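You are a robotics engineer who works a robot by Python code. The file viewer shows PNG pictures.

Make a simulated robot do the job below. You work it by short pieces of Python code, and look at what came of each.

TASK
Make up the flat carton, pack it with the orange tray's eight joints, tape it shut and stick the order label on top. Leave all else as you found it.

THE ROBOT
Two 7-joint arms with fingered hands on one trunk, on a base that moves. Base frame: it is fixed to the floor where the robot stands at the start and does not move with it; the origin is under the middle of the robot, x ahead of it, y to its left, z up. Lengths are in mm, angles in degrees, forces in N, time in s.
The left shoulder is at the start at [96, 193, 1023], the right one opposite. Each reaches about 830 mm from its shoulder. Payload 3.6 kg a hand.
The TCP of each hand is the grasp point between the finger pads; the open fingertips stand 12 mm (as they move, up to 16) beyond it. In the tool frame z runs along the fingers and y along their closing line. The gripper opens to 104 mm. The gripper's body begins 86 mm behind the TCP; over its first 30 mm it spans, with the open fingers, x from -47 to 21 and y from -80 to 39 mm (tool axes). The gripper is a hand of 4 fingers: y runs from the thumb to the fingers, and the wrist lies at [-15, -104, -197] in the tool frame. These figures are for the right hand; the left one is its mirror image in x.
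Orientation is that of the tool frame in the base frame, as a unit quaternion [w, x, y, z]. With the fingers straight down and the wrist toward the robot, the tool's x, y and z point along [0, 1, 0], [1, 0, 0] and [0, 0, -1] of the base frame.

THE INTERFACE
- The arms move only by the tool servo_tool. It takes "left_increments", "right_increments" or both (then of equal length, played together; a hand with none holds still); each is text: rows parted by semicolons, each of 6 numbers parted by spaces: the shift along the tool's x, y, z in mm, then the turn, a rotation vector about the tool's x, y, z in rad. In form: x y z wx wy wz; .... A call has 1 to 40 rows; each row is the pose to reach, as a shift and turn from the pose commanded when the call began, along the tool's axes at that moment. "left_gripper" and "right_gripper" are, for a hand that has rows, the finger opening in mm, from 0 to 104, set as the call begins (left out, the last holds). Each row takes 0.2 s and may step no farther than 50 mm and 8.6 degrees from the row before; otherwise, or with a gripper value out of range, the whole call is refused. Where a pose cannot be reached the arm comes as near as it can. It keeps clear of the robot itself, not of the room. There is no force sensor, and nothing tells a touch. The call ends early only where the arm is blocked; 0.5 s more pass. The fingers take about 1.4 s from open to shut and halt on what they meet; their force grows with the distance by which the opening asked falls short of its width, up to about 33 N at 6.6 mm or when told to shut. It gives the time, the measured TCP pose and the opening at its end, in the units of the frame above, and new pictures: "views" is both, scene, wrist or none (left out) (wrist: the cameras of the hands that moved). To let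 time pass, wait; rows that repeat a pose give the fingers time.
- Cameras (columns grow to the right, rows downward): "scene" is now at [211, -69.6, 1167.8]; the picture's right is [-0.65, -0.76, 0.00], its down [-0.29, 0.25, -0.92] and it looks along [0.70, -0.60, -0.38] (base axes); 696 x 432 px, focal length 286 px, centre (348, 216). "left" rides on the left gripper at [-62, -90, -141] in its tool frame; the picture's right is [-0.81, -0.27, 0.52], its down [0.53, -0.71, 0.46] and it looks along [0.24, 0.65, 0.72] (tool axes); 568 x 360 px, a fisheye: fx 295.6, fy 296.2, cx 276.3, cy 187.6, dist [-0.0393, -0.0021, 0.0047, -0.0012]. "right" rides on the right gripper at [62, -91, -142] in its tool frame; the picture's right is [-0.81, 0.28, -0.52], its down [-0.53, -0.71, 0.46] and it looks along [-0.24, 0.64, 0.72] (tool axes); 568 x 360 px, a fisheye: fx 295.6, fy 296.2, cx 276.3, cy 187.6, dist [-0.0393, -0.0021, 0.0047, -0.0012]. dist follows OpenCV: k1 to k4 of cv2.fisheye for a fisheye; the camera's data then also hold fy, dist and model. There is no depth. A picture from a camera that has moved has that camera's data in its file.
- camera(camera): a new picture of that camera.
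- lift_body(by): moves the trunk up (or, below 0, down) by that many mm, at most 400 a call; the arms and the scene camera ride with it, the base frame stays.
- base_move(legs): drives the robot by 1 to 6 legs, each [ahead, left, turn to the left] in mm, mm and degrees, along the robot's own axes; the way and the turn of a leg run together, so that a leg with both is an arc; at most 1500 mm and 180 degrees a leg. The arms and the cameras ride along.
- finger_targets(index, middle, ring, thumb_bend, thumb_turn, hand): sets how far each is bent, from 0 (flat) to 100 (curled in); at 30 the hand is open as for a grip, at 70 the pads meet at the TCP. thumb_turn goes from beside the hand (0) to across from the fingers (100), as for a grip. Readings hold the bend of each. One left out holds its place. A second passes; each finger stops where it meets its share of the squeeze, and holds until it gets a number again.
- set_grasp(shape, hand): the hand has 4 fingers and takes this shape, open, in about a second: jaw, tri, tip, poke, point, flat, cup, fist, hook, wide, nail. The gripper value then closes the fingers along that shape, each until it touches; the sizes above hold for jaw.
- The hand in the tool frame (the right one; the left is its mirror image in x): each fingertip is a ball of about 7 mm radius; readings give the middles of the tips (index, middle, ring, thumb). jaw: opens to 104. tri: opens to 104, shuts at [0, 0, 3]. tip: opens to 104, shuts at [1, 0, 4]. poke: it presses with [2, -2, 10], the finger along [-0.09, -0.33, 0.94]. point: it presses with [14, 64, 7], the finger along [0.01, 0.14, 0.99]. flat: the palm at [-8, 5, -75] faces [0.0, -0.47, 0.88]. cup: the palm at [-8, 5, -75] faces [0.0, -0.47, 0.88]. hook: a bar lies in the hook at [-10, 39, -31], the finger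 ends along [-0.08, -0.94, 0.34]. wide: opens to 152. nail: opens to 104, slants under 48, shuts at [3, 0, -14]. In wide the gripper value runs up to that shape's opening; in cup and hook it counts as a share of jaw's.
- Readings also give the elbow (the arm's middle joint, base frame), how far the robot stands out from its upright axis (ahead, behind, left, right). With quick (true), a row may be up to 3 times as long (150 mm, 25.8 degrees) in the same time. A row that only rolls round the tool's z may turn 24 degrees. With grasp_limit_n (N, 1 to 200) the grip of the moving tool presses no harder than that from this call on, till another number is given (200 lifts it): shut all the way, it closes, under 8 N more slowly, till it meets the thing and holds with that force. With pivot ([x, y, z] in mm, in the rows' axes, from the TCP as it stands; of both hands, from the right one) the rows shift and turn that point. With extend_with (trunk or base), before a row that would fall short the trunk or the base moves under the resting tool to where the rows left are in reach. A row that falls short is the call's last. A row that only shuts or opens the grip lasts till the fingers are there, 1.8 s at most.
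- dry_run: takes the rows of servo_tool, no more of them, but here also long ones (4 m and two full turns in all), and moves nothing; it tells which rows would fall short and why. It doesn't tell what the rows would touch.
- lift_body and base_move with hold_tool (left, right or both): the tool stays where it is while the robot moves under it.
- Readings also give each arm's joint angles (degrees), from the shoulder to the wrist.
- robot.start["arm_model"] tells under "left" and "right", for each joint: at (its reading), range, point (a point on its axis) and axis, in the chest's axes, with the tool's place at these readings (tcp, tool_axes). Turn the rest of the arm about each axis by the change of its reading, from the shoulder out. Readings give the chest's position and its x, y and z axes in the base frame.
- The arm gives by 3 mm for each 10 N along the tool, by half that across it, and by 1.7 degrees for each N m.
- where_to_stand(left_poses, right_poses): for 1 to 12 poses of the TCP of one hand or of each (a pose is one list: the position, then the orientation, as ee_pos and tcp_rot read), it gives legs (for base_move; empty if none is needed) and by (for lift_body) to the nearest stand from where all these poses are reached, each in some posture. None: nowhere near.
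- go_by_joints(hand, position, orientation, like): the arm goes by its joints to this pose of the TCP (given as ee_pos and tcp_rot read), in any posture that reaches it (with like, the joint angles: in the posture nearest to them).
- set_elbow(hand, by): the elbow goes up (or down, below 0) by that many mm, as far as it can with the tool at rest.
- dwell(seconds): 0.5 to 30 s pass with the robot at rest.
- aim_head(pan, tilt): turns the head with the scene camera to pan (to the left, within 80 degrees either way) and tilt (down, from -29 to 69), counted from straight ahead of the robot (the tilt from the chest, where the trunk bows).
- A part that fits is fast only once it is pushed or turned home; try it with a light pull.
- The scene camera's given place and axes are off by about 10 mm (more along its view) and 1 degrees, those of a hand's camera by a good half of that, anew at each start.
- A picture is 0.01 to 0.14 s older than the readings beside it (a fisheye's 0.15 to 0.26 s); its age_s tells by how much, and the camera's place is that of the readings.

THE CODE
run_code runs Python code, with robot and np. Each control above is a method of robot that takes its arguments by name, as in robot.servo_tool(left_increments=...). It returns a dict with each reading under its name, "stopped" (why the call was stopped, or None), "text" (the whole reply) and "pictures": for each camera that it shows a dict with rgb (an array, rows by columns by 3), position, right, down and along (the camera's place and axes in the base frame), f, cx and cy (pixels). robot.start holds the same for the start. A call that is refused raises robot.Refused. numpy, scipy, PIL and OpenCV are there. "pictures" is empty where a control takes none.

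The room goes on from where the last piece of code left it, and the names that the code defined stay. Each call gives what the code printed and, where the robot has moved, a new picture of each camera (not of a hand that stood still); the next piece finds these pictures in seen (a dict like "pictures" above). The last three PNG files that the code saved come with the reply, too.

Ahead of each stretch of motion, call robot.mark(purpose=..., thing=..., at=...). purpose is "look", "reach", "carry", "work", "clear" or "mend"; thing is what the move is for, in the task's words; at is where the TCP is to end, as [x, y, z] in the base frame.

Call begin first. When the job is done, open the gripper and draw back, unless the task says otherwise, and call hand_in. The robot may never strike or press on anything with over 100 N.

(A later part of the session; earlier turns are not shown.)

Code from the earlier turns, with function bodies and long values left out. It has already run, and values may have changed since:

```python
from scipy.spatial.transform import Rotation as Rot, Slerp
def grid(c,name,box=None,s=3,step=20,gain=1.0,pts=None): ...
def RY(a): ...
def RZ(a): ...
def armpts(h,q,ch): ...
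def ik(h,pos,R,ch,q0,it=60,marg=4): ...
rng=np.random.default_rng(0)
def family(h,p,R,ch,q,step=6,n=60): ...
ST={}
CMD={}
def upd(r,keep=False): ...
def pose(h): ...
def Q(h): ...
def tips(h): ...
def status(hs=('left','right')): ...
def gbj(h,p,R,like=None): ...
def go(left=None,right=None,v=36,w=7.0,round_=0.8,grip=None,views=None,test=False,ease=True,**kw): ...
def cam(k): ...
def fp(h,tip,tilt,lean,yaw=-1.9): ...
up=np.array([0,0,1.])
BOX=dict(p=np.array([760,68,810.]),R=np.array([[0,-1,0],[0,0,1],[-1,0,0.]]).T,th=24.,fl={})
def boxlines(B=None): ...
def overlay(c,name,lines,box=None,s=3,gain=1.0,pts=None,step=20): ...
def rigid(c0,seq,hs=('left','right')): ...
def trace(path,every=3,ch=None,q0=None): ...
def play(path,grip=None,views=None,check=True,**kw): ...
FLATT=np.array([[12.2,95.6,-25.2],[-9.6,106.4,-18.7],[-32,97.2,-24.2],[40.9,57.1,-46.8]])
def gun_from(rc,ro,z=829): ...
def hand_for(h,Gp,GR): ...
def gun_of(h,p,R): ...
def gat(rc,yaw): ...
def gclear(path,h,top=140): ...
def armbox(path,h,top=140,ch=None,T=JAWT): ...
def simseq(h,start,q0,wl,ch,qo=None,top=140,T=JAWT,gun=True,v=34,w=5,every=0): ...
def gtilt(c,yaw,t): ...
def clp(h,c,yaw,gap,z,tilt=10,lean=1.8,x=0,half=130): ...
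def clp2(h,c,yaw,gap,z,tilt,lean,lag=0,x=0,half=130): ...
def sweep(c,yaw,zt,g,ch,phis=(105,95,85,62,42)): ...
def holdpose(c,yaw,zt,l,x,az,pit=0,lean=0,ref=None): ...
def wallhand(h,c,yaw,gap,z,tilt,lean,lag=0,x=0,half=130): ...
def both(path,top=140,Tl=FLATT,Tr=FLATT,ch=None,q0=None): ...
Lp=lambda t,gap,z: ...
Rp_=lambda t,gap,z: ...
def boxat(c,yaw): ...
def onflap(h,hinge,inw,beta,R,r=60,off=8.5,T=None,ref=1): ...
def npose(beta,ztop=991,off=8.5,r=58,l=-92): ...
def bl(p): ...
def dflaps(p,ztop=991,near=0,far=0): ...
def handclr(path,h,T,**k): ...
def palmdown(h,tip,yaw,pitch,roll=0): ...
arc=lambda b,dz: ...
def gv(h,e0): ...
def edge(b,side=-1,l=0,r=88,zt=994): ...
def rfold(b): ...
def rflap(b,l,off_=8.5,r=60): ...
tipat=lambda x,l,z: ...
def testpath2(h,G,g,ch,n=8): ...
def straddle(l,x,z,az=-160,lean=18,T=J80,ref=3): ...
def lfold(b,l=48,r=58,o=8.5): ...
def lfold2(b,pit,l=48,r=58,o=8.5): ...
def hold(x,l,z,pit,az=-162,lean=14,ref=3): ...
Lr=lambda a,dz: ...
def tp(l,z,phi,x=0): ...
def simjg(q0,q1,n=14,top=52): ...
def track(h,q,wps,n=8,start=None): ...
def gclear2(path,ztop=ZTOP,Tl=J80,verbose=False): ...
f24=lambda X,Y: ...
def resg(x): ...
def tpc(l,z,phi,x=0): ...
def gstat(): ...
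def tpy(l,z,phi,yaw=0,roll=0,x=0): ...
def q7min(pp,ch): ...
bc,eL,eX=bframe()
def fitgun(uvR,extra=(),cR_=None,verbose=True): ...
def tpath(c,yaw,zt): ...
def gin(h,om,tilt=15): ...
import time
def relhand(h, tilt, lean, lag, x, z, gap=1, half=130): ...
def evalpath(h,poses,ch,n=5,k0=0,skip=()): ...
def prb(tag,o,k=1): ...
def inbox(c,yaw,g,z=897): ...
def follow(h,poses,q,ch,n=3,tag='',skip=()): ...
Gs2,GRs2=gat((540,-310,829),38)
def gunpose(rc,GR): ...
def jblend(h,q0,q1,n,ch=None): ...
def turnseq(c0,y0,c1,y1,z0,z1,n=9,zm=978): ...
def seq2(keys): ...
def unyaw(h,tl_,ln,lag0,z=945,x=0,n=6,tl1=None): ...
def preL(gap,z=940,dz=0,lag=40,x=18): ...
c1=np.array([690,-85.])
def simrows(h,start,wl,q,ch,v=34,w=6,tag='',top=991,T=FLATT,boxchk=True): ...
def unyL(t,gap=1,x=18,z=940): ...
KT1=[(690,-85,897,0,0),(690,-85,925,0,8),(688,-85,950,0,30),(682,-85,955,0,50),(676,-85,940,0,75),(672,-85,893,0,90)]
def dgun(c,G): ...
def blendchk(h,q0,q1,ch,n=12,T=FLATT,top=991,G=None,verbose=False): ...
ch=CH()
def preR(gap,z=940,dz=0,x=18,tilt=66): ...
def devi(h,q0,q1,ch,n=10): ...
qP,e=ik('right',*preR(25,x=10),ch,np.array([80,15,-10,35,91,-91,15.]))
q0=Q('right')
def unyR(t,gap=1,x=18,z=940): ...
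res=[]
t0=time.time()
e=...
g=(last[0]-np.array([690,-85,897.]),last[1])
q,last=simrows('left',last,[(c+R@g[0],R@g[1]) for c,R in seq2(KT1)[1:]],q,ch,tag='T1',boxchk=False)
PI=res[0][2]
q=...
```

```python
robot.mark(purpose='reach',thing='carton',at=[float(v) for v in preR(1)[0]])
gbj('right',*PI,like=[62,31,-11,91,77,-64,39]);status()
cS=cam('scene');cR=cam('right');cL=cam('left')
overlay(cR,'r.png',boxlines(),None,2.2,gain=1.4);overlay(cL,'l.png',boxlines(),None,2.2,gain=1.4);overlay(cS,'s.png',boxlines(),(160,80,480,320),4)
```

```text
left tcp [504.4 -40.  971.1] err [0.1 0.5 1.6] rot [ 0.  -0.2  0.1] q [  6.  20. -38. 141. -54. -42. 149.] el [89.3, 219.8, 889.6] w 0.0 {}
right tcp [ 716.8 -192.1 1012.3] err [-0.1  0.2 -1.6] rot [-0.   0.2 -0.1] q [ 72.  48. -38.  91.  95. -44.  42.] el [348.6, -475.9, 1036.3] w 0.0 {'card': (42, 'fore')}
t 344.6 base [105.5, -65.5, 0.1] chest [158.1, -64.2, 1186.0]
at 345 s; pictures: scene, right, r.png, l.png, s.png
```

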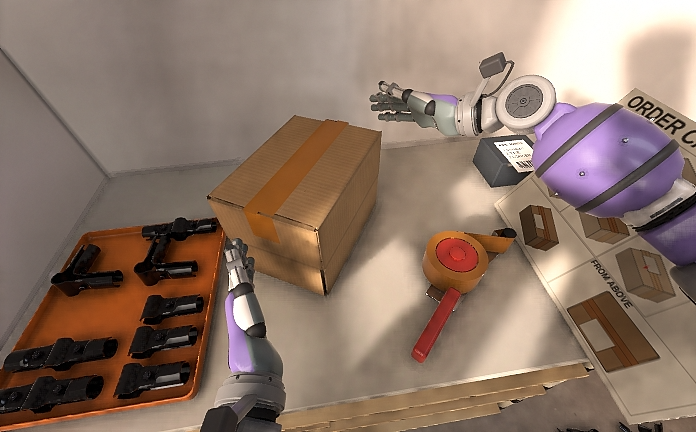

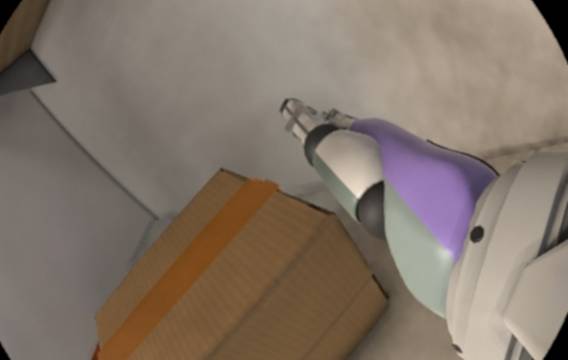

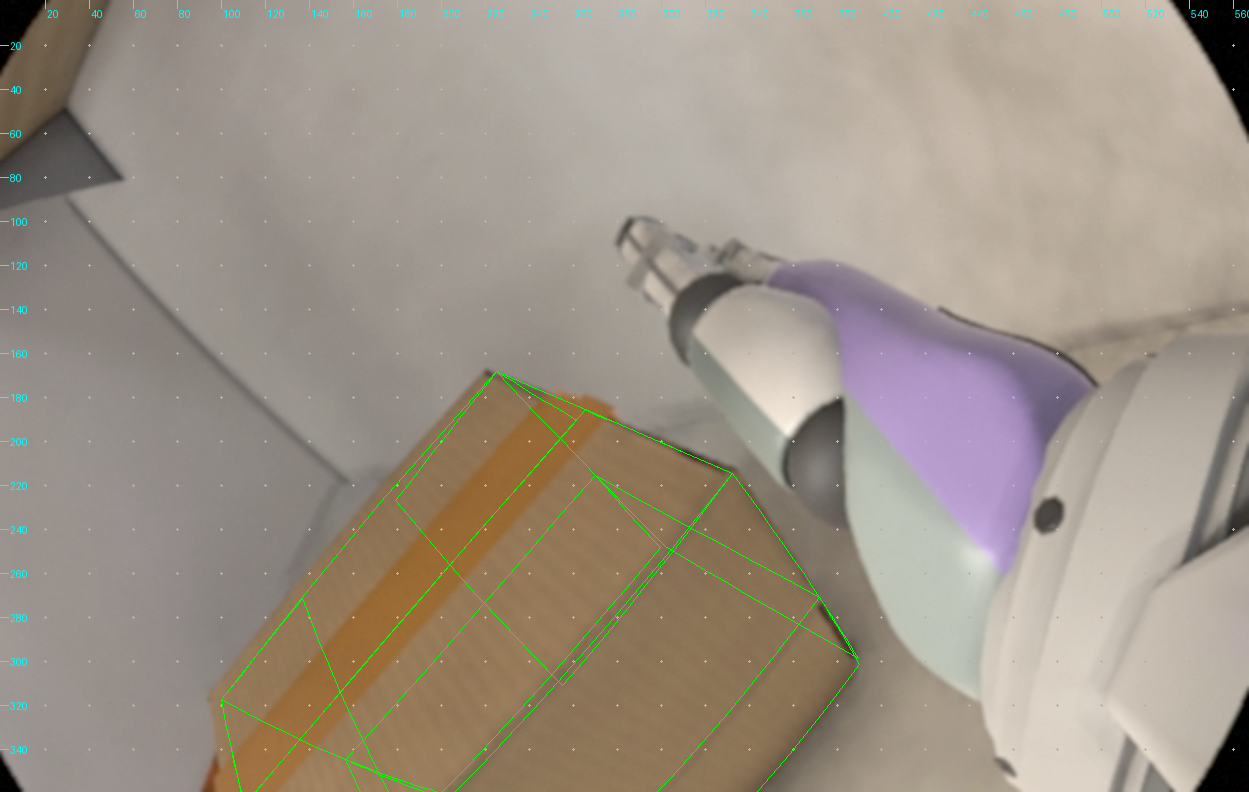

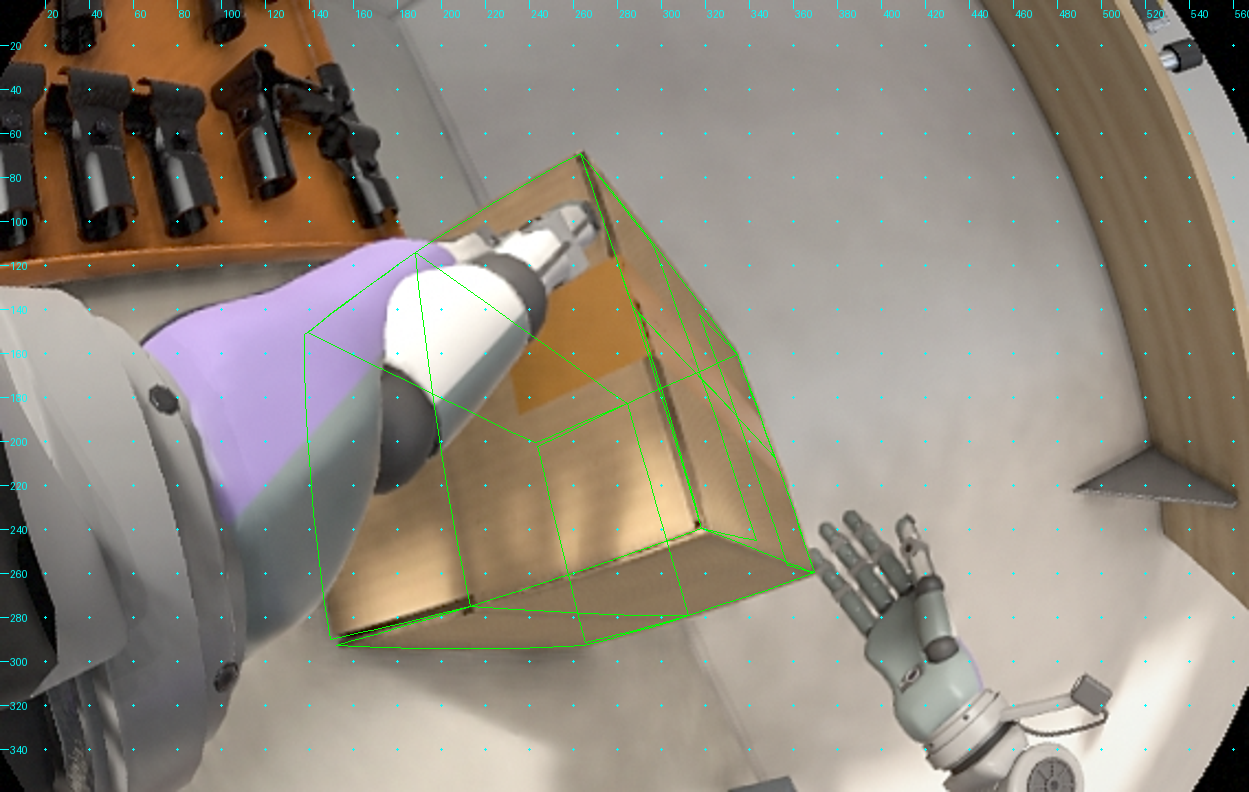

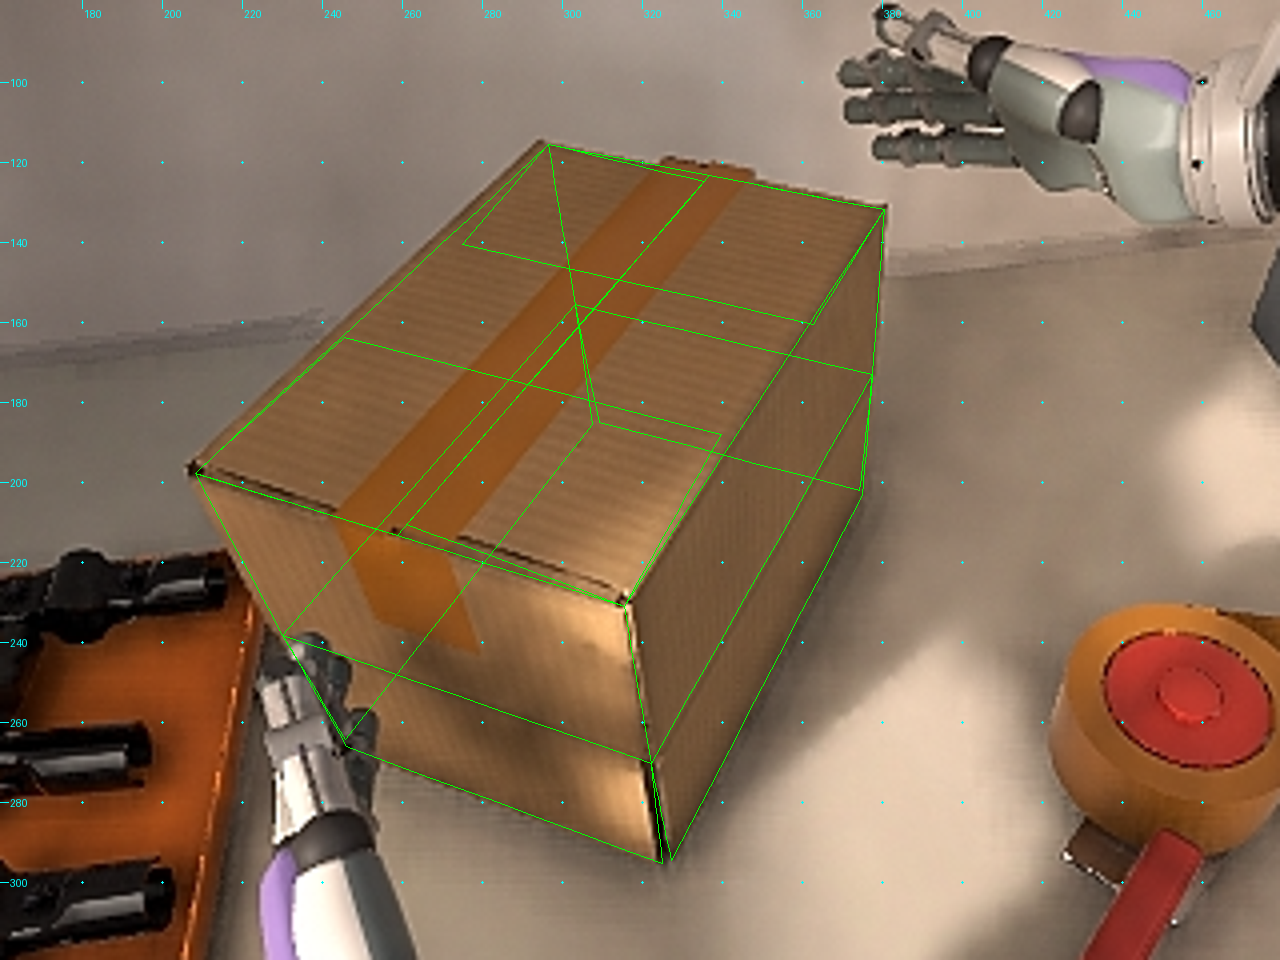

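```python
r=upd(robot.set_elbow(hand='right',by=-85),keep=True);status(('right',))
pp=go(right=[preR(28,z=968,x=8)],v=25,test=True);print(handclr(pp,'right',FLATT,ztop=991,near=90,far=90))
play(pp);status()
cR=cam('right');overlay(cR,'r.png',boxlines(),(150,120,450,360),4,gain=1.5);grid(cR,'r2.png',(150,120,450,360),4,gain=1.5)
```

```text
right tcp [ 716.8 -192.4 1012.2] err [-0.1 -0.1 -1.7] rot [-0.1  0.1 -0.2] q [ 61.  21.  -1.  91.  69. -74.  37.] el [360.7, -368.9, 951.7] w 0.0 {}
t 346.1 base [105.5, -65.5, 0.1] chest [158.1, -64.4, 1186.3]
pred right 8 rows err 0.2 marg 20 q [ 94.  15.  -7.  26.  84. -95.  17.] {}
dry: every row is in reach
right fingertips at the last pose, as now bent (base frame): [[833.0, -150.0, 993.0], [832.0, -148.0, 968.0], [821.0, -162.0, 953.0], [821.0, -178.0, 1037.0]]
[34, 32, 28, 27, 26, 22, 21, 21]
left tcp [504.4 -40.1 971.1] err [0.1 0.4 1.6] rot [ 0.  -0.2  0.1] q [  6.  20. -38. 140. -54. -42. 149.] el [85.8, 216.5, 891.8] w 0.0 {}
right tcp [ 738.7 -172.9 1018.2] err [-0.3 -0.   0.2] rot [0.2 0.  0.1] q [ 94.  15.  -7.  27.  84. -96.  17.] el [464.2, -330.5, 1080.2] w 0.0 {}
t 348.0 base [105.5, -65.5, 0.1] chest [158.1, -64.2, 1186.3]
at 348 s; pictures: scene, right, r.png, r2.png
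```

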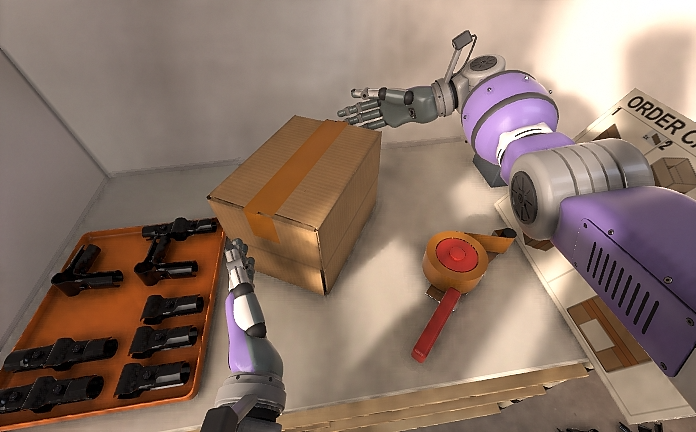

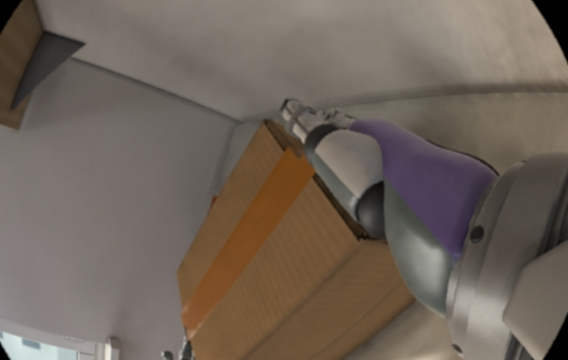

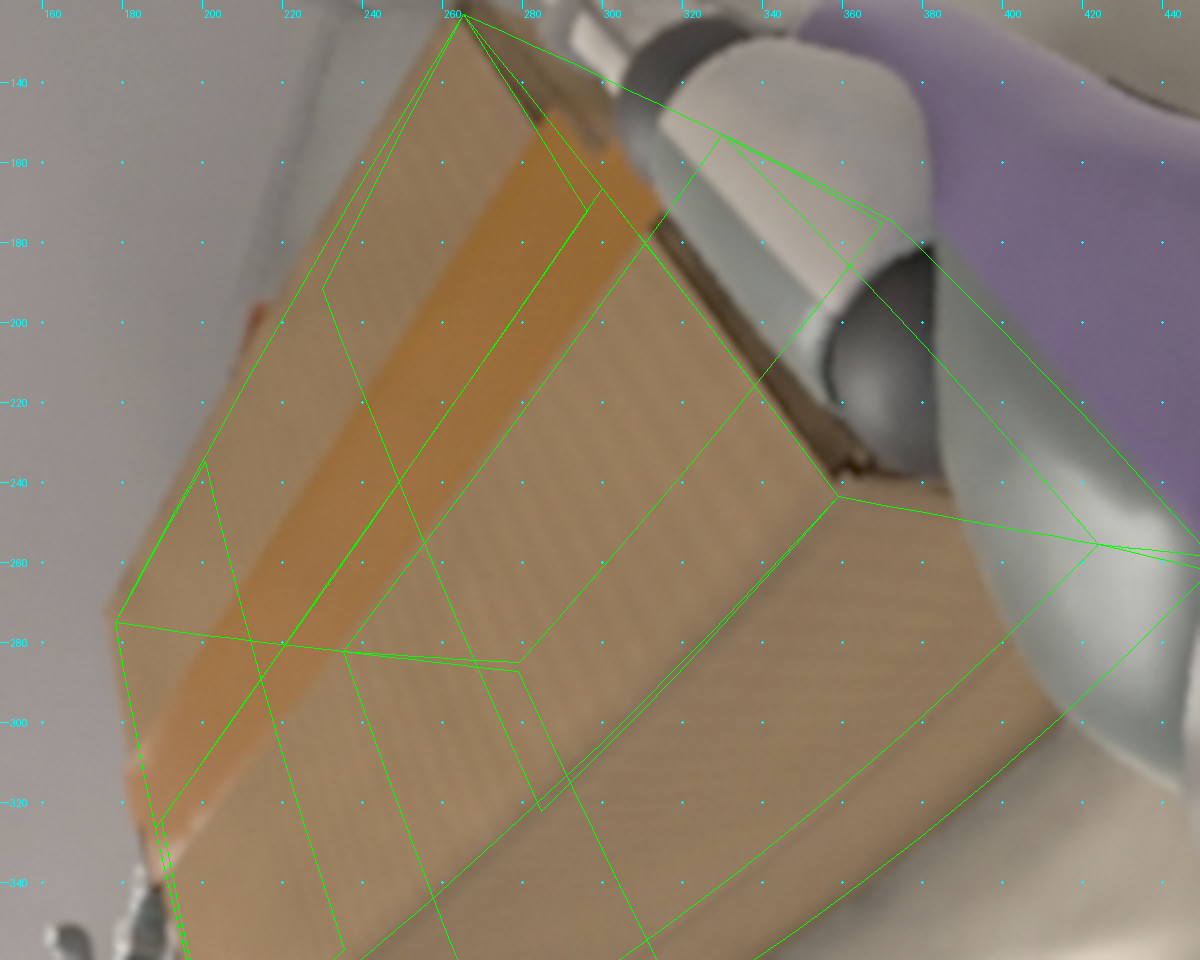

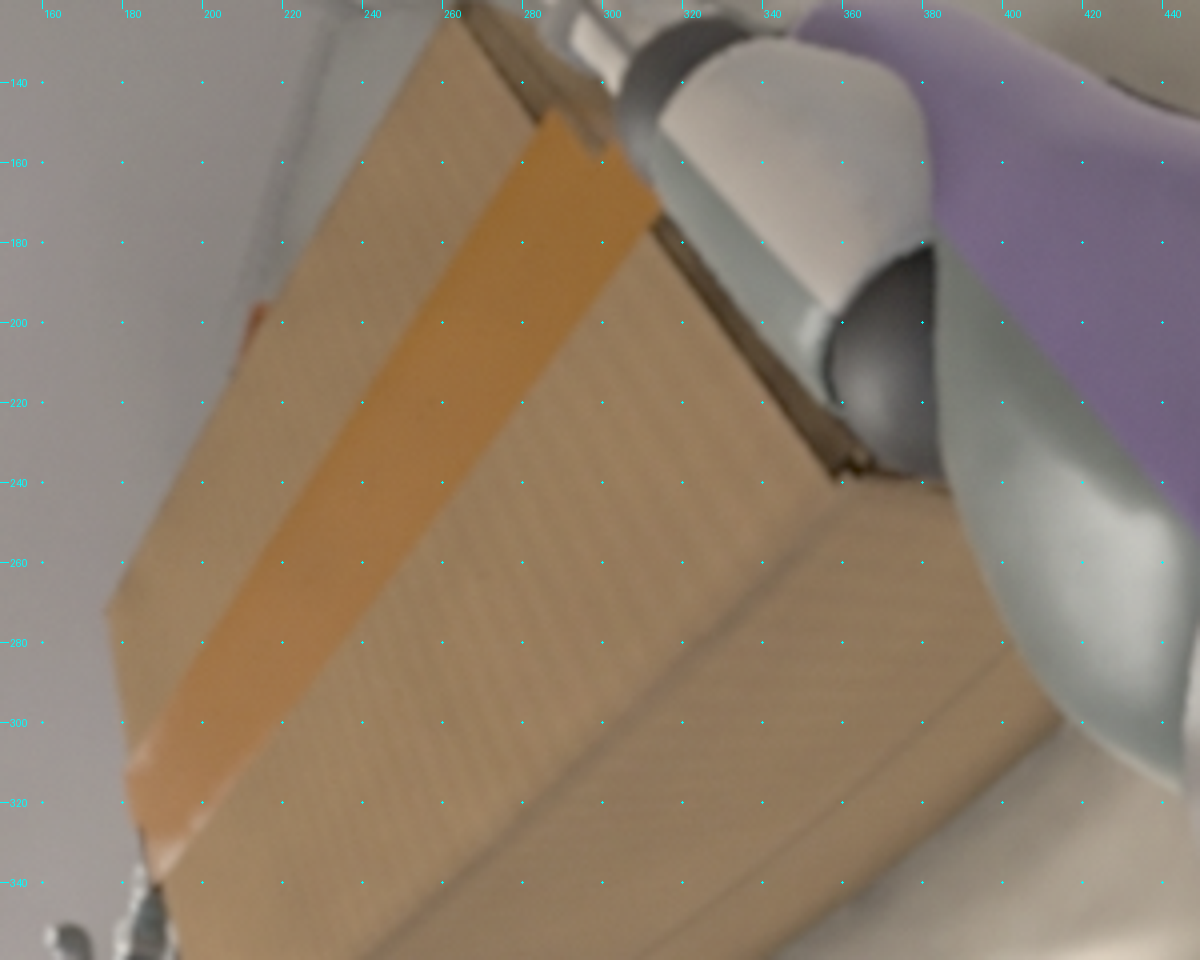

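```python
eL0={h:pose(h)[0]-CMD[h][0] for h in('left','right')}
pp=go(left=[preL(7),preL(1.5),preL(1)],right=[preR(7,z=966,x=8),preR(1.5,z=963,x=8),preR(1,z=940,x=18)],v=[18,6,10],round_=0.4,test=True)
robot.mark(purpose='reach',thing='carton',at=[float(v) for v in preR(1)[0]])
play(pp)
for h in('left','right'): print(h,gv(h,eL0[h]),ST[h+'_bend'],[bl(t).tolist() for t in tips(h)])
status()
cS=cam('scene');overlay(cS,'s.png',boxlines(),(160,80,480,320),4)
```

```text
pred left 7 rows err 0.4 marg 4 q [ 11.  17. -40. 137. -51. -43. 147.] {}
pred right 7 rows err 0.3 marg 20 q [ 84.  14.  -6.  41.  84. -93.  22.] {}
dry: every row is in reach
left fingertips at the last pose, as now bent (base frame): [[581.0, 30.0, 966.0], [589.0, 30.0, 942.0], [578.0, 24.0, 922.0], [541.0, 23.0, 1000.0]]
right fingertips at the last pose, as now bent (base frame): [[816.0, -126.0, 965.0], [815.0, -124.0, 940.0], [805.0, -138.0, 925.0], [804.0, -154.0, 1009.0]]
left ('give x,l,z', array([ 1.1,  0.2, -0.2]), 'rot', array([-0.2, -0.1,  0.4])) [0.0, 0.0, 0.0, 70.0, 0.0] [[15.0, 145.0, 966.0], [20.0, 139.0, 942.0], [8.0, 144.0, 921.0], [-14.0, 174.0, 999.0]]
right ('give x,l,z', array([-0.6, -0.9,  0.8]), 'rot', array([-0.4, -0.4, -0.5])) [0.0, 0.0, 0.0, 70.0, 0.0] [[16.0, -140.0, 966.0], [17.0, -139.0, 942.0], [-0.0, -140.0, 926.0], [-14.0, -145.0, 1011.0]]
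left tcp [527.3 -54.2 970.9] err [0.6 1.4 1.4] rot [-0.1 -0.2  0.4] q [ 12.  17. -40. 137. -51. -44. 147.] el [113.9, 203.2, 879.0] w 0.0 {}
right tcp [ 722.3 -150.5  991. ] err [ 0.1 -1.   1. ] rot [ 0.2 -0.5 -0.5] q [ 83.  14.  -6.  42.  84. -93.  22.] el [442.7, -327.9, 1029.6] w 0.0 {}
t 349.8 base [105.5, -65.5, 0.1] chest [158.1, -64.2, 1185.6]
at 350 s; pictures: scene, right, left, s.png
```

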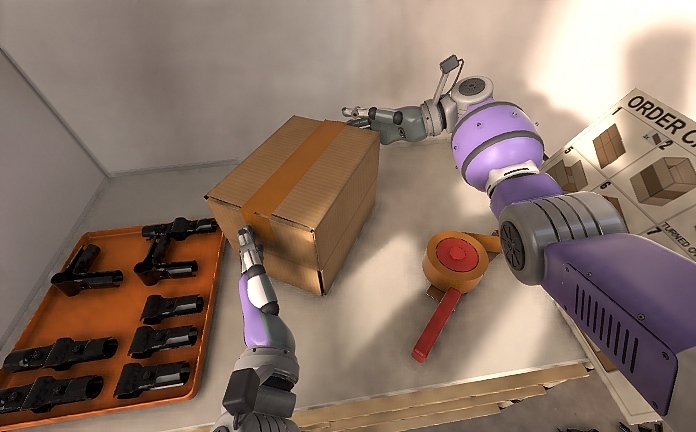

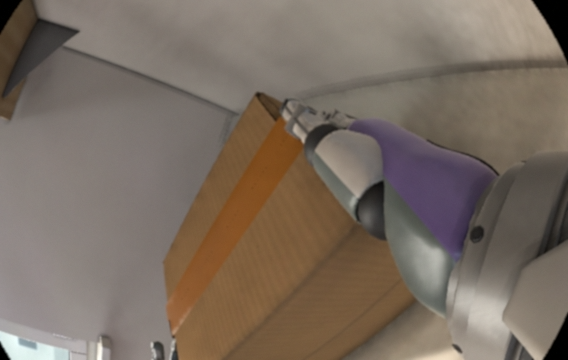

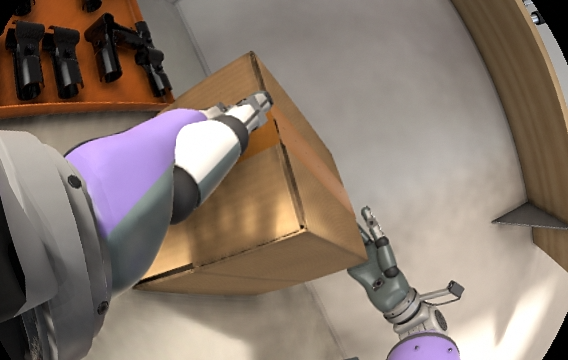

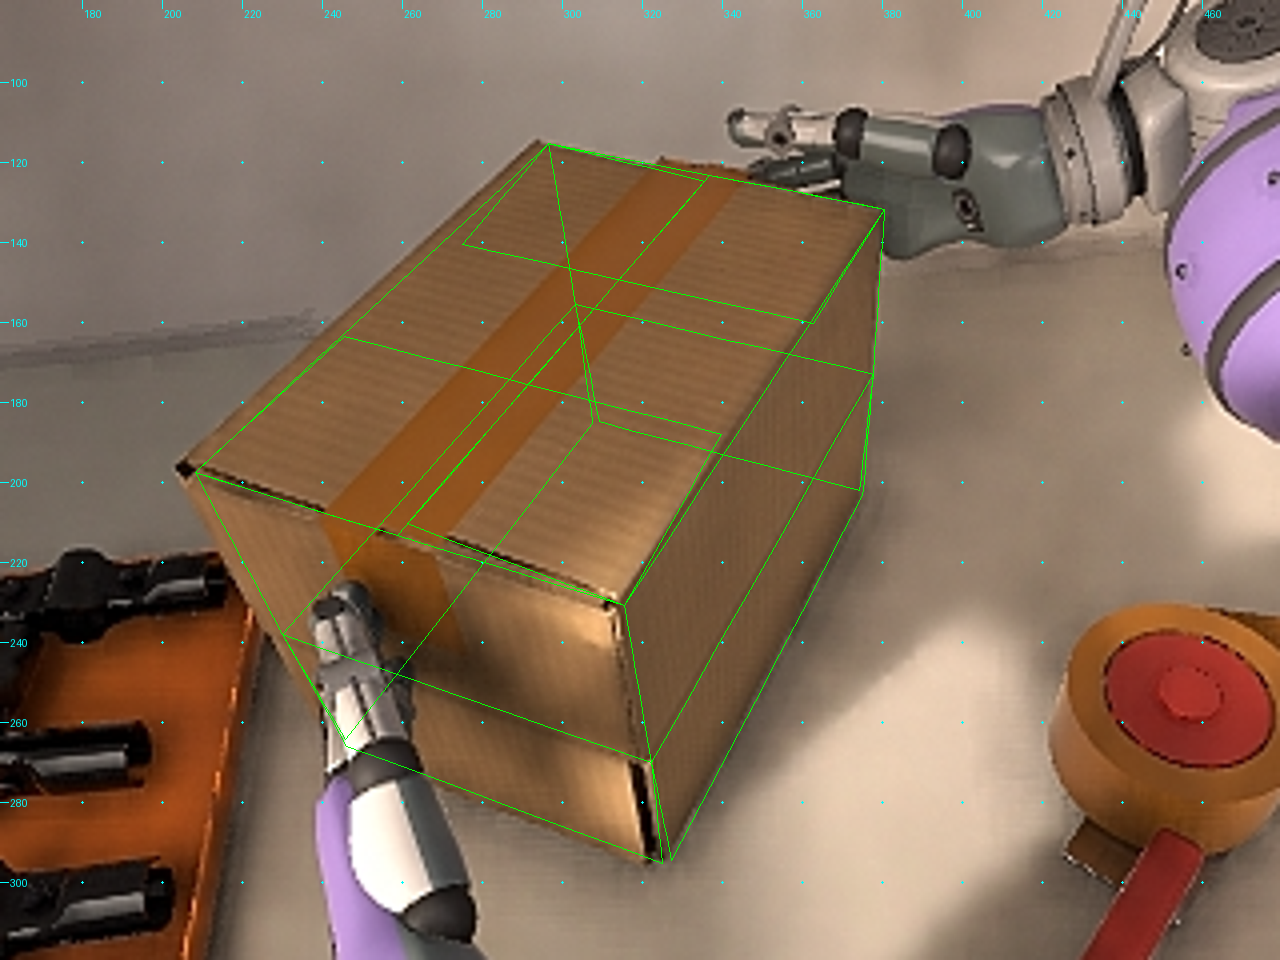

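```python
c1=np.array([692,-85.])
def unyL(t,gap=1,x=18,z=940): return wallhand('left',bc[:2]*(1-t)+c1*t,55.9*(1-t),gap,z,82+3*t,6,40*(1-t),x)
def unyR(t,gap=1,x=18,z=940): return wallhand('right',bc[:2]*(1-t)+c1*t,55.9*(1-t),gap,z,66+22*t,5+t,0,x)
ts=(.25,.5,.75,1)
pp=go(left=[unyL(t,1-1.5*t) for t in ts],right=[unyR(t,1-1.5*t) for t in ts],v=22,w=5,test=True)
trace(pp,4)
robot.mark(purpose='work',thing='carton',at=[float(v) for v in unyR(1)[0]])
play(pp)
bc=np.r_[c1,941];eL=np.array([0,1,0.]);eX=np.array([1,0,0.]);boxat(c1,0)
for h in('left','right'): print(h,gv(h,eL0[h]),ST[h+'_bend'],[bl(t).tolist() for t in tips(h)])
status()
cS=cam('scene');overlay(cS,'s.png',boxlines(),(160,80,480,320),4)
```

```text
pred left 15 rows err 0.3 marg 7 q [ 33.  37. -34. 121. -23. -24. 153.] {'tray': (45, 'fore', 13)}
pred right 15 rows err 0.1 marg 17 q [ 20.  -6.   9. 119.  60. -41.  38.] {'table': (54, 'fore', 9)}
dry: every row is in reach
left fingertips at the last pose, as now bent (base frame): [[702.0, 55.0, 966.0], [712.0, 54.0, 942.0], [700.0, 51.0, 921.0], [660.0, 59.0, 997.0]]
right fingertips at the last pose, as now bent (base frame): [[700.0, -223.0, 963.0], [711.0, -223.0, 940.0], [700.0, -221.0, 919.0], [656.0, -228.0, 992.0]]
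0 0.1    left [ 12.  18. -39. 137. -50. -43. 147.] el [116. 207. 879.] marg 7 {}
4 0.0    left [ 17.  26. -35. 135. -40. -39. 149.] el [145. 251. 889.] marg 9 {'tray': (95, 'fore')}
8 0.0    left [ 23.  32. -32. 130. -31. -33. 151.] el [180. 283. 904.] marg 14 {'table': (92, 'fore'), 'tray': (63, 'fore')}
12 0.0    left [ 31.  36. -33. 123. -24. -25. 153.] el [218. 300. 917.] marg 19 {'sill': (86, 'fore'), 'table': (84, 'fore'), 'tray': (46, 'fore')}
14 0.0    left [ 33.  37. -34. 121. -23. -24. 153.] el [227. 302. 921.] marg 19 {'sill': (83, 'fore'), 'table': (83, 'fore'), 'tray': (45, 'fore')}
0 0.1    right [ 82.  14.  -5.  45.  84. -93.  24.] el [ 439. -330. 1023.] marg 22 {}
4 0.0    right [ 58.  15.   3.  80.  83. -78.  38.] el [ 354. -341.  932.] marg 37 {'table': (75, 'fore')}
8 0.0    right [ 39.  10.   9. 103.  74. -62.  43.] el [ 264. -314.  881.] marg 33 {'table': (56, 'fore')}
12 0.0    right [ 24.  -3.   9. 117.  62. -45.  41.] el [ 183. -248.  863.] marg 20 {'table': (59, 'fore')}
14 0.1    right [ 20.  -6.   9. 119.  60. -41.  38.] el [ 166. -228.  864.] marg 17 {'table': (58, 'fore')}
left ('give x,l,z', array([2.1, 2.5, 0.6]), 'rot', array([0.1, 0.1, 0.9])) [0.0, 1.0, 0.0, 70.0, 0.0] [[10.0, 143.0, 966.0], [19.0, 140.0, 942.0], [8.0, 138.0, 921.0], [-32.0, 146.0, 997.0]]
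right ('give x,l,z', array([-0.5, -2.8,  0.1]), 'rot', array([-0.2,  0.1, -0.4])) [0.0, 0.0, 0.0, 70.0, 0.0] [[7.0, -142.0, 963.0], [19.0, -141.0, 941.0], [7.0, -143.0, 917.0], [-40.0, -146.0, 998.0]]
left tcp [629.3 -10.4 967.5] err [2.2 2.9 2.3] rot [0.1 0.1 0.9] q [ 32.  35. -32. 121. -20. -24. 148.] el [222.4, 296.2, 916.8] w 0.0 {'tray': (47, 'fore')}
right tcp [ 625.5 -159.1  961.2] err [-0.8 -2.8  0.3] rot [-0.2  0.1 -0.4] q [ 19.  10.  -2. 119.  54. -26.  55.] el [160.3, -304.4, 867.7] w 0.0 {'table': (60, 'fore')}
t 353.4 base [105.5, -65.5, 0.1] chest [158.1, -64.2, 1185.9]
at 353 s; pictures: scene, right, left, s.png
```

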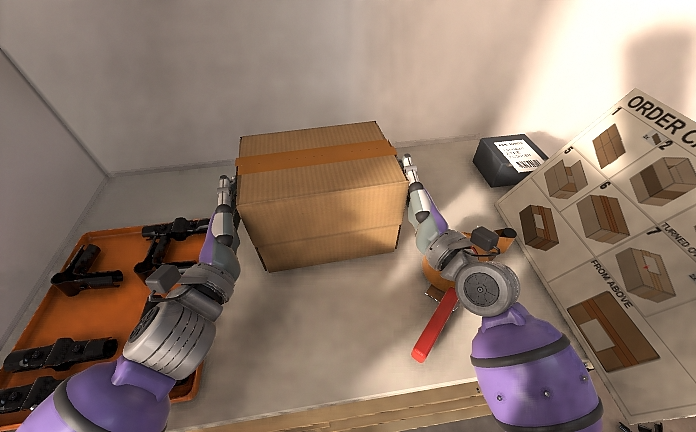

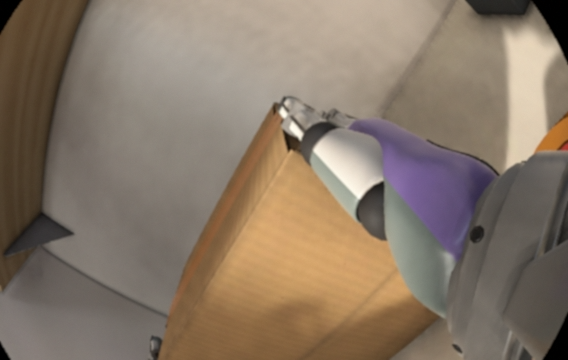

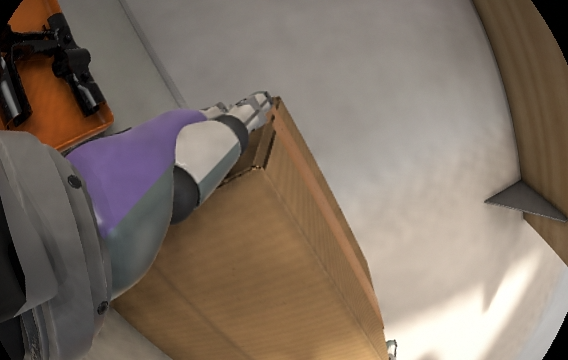

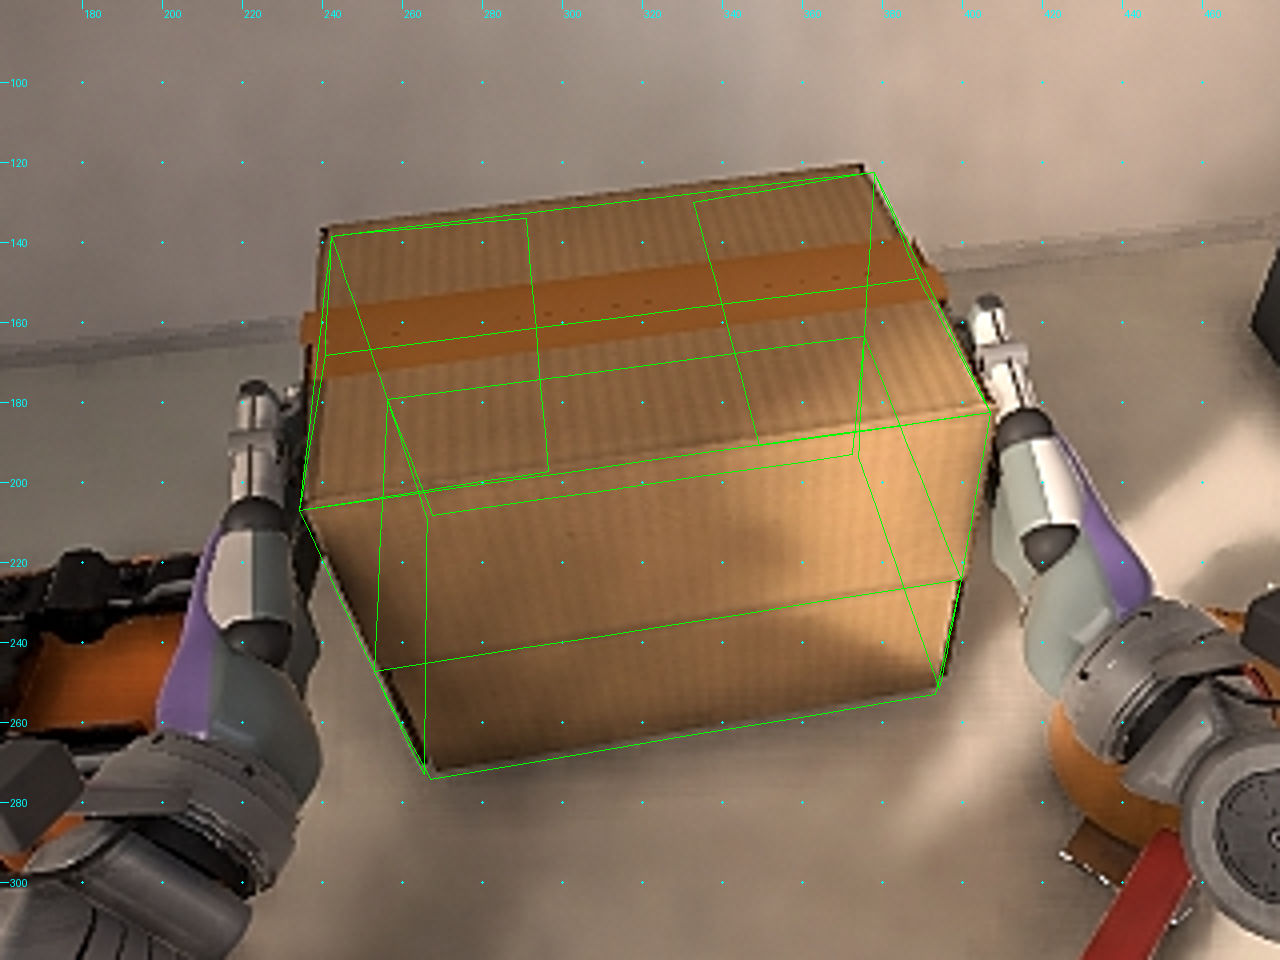

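```python
KT1=[(694,-85,922,0,6),(688,-85,948,0,28),(680,-85,952,0,50),(670,-85,935,0,75),(664,-85,903,0,89),(664,-85,892,0,90)]
wp=rigid((695,-85,897),seq2(KT1))
pp=go(left=wp['left'],right=wp['right'],v=[20,30,30,30,24,10],w=6,test=True);trace(pp,5)
# lowest corner along the way
for p,R in pp['left'][::2]:
    Rr_=R@CMD['left'][1].T;c_=p-Rr_@(CMD['left'][0]-np.array([695,-85,897.]))
    print(round(min((c_+Rr_@np.array([a,0,b]))[2] for a in(-92,92) for b in(-96,97))-801),end=' ')
```

```text
pred left 19 rows err 0.3 marg 15 q [ 95.  21. -48.  61.  78. -95. 129.] {'sill': (49, 'fore', 3), 'tray': (51, 'fore', 0)}
pred right 19 rows err 0.5 marg 1 q [  83.   11.  -13.   67.   46. -113.  117.] {'table': (54, 'fore', 6)}
dry: every row is in reach
left fingertips at the last pose, as now bent (base frame): [[732.0, 55.0, 888.0], [708.0, 52.0, 880.0], [687.0, 50.0, 890.0], [764.0, 60.0, 931.0]]
right fingertips at the last pose, as now bent (base frame): [[730.0, -223.0, 887.0], [708.0, -223.0, 876.0], [684.0, -225.0, 886.0], [764.0, -229.0, 933.0]]
0 0.3    left [ 33.  36. -33. 122. -18. -25. 148.] el [228. 301. 920.] marg 22 {'sill': (84, 'fore'), 'table': (86, 'fore'), 'tray': (51, 'fore')}
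5 0.0    left [ 64.  45. -42. 128.  28. -58. 146.] el [ 334.  336. 1003.] marg 16 {'lwall': (91, 'fore'), 'sill': (59, 'fore')}
10 0.0    left [ 85.  37. -44. 107.  62. -80. 141.] el [ 407.  301. 1054.] marg 31 {}
15 0.0    left [ 94.  24. -47.  71.  77. -94. 133.] el [ 453.  237. 1080.] marg 21 {}
18 0.0    left [ 95.  21. -48.  61.  78. -95. 129.] el [ 460.  220. 1081.] marg 20 {}
0 0.4    right [ 20.   8.  -1. 120.  52. -29.  57.] el [ 164. -302.  867.] marg 24 {'table': (63, 'fore')}
5 0.0    right [ 42.   1.   4. 128.  29. -80.  89.] el [ 280. -267.  881.] marg 16 {'table': (64, 'fore')}
10 0.0    right [  66.    2.    2.  110.   29. -111.  105.] el [ 392. -271.  950.] marg 4 {'table': (91, 'fore')}
15 0.0    right [  81.   12.  -12.   76.   47. -114.  119.] el [ 440. -315. 1018.] marg 1 {}
18 0.0    right [  83.   11.  -13.   67.   46. -113.  117.] el [ 445. -309. 1025.] marg 2 {}
2 14 14 16 15 16 15 16 6 -1
at 353 s; pictures: scene
```

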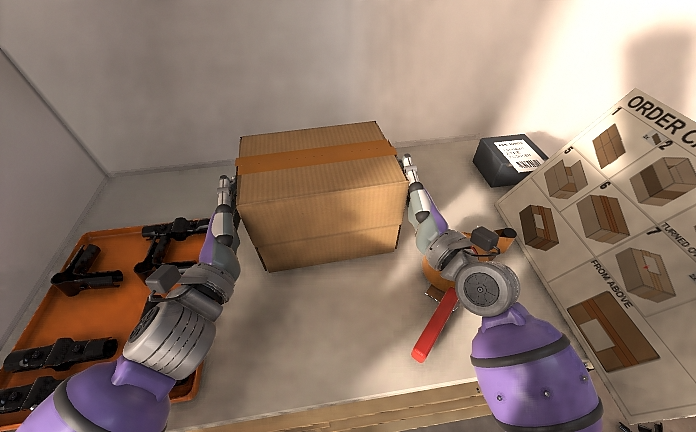

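```python
robot.mark(purpose='work',thing='carton',at=[float(v) for v in wp['right'][-1][0]])
play(pp)
for h in('left','right'): print(h,gv(h,eL0[h]),ST[h+'_bend'],[np.round(t).tolist() for t in tips(h)])
status()
def sidebox(c,yaw): 
    boxat((0,0),0);Rm=RZ(yaw)@RY(90);BOX['p']=np.array(c,float)+Rm@(BOX['p']-[0,0,897]);BOX['R']=Rm@BOX['R']
sidebox((664,-85,892),0)
cS=cam('scene');overlay(cS,'s.png',boxlines(),(160,80,480,320),4)
```

```text
left ('give x,l,z', array([2.8, 4. , 2.8]), 'rot', array([ 1. , -0.1, -0.1])) [0.0, 1.0, 1.0, 70.0, 0.0] [[734.0, 60.0, 892.0], [710.0, 56.0, 883.0], [690.0, 55.0, 894.0], [765.0, 63.0, 934.0]]
right ('give x,l,z', array([-0.6, -2.6, -0. ]), 'rot', array([-0.7,  0.2,  0.5])) [0.0, 0.0, 1.0, 71.0, 0.0] [[729.0, -227.0, 888.0], [707.0, -223.0, 878.0], [685.0, -222.0, 888.0], [758.0, -230.0, 932.0]]
left tcp [735.1  -8.9 964.3] err [2.9 4.4 4.4] rot [ 1.  -0.1 -0.1] q [ 95.  20. -47.  61.  76. -97. 129.] el [460.6, 215.1, 1080.3] w 0.0 {}
right tcp [ 727.  -158.9  960.9] err [-0.9 -2.6  0.2] rot [-0.7  0.2  0.5] q [  86.   20.  -28.   67.   62. -106.  123.] el [447.4, -347.7, 1045.8] w 0.0 {}
t 357.7 base [105.5, -65.5, 0.1] chest [158.1, -63.4, 1186.0]
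at 358 s; pictures: scene, right, left, s.png
```

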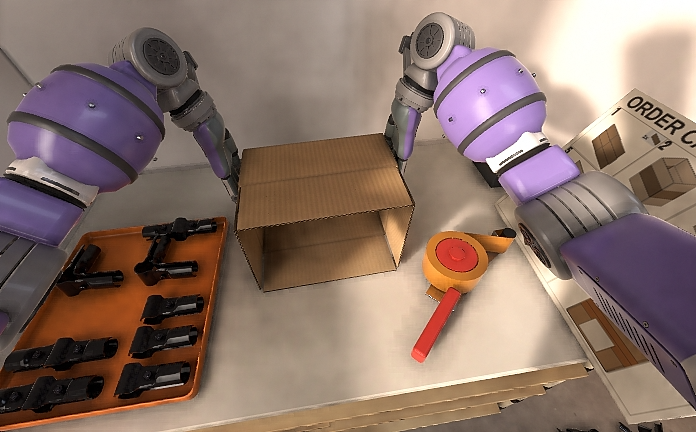

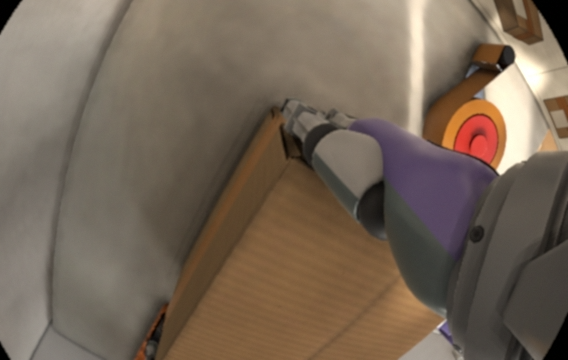

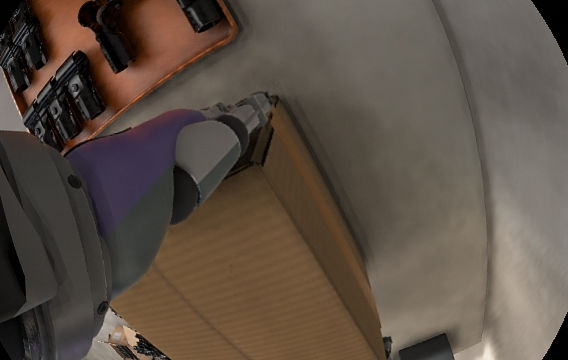

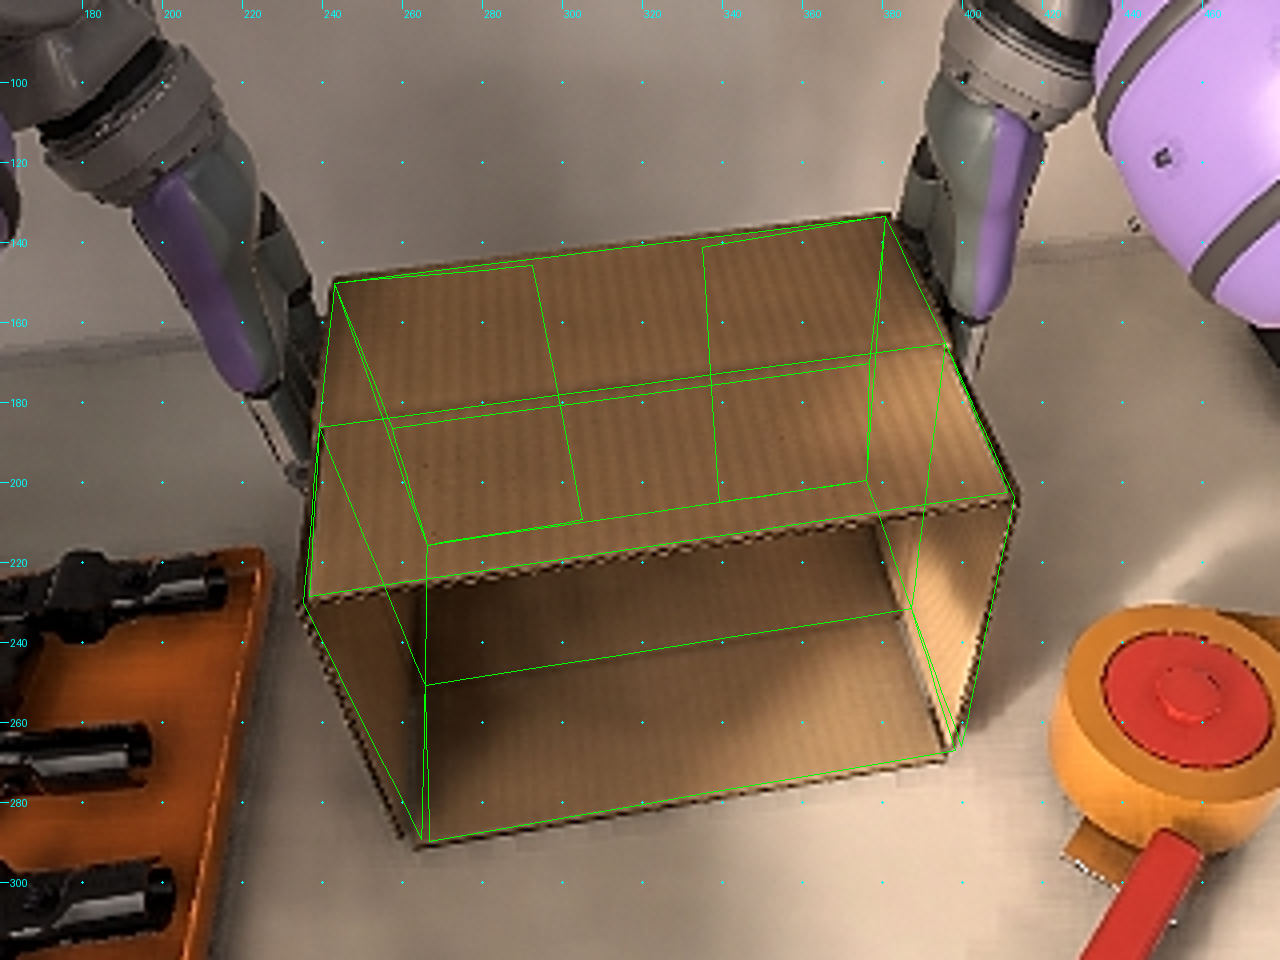

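```python
cL345=cL;cS358=cS;cL358=cam('left')
grid(cS358,'s.png',(0,205,240,432),5.5,gain=2.0,step=10)
grid(cL345,'l.png',(0,0,200,130),7,gain=2.2,step=10)
grid(cL358,'l2.png',(0,0,250,160),5.5,gain=2.4,step=10)
```

```text
at 358 s; pictures: s.png, l.png, l2.png
```

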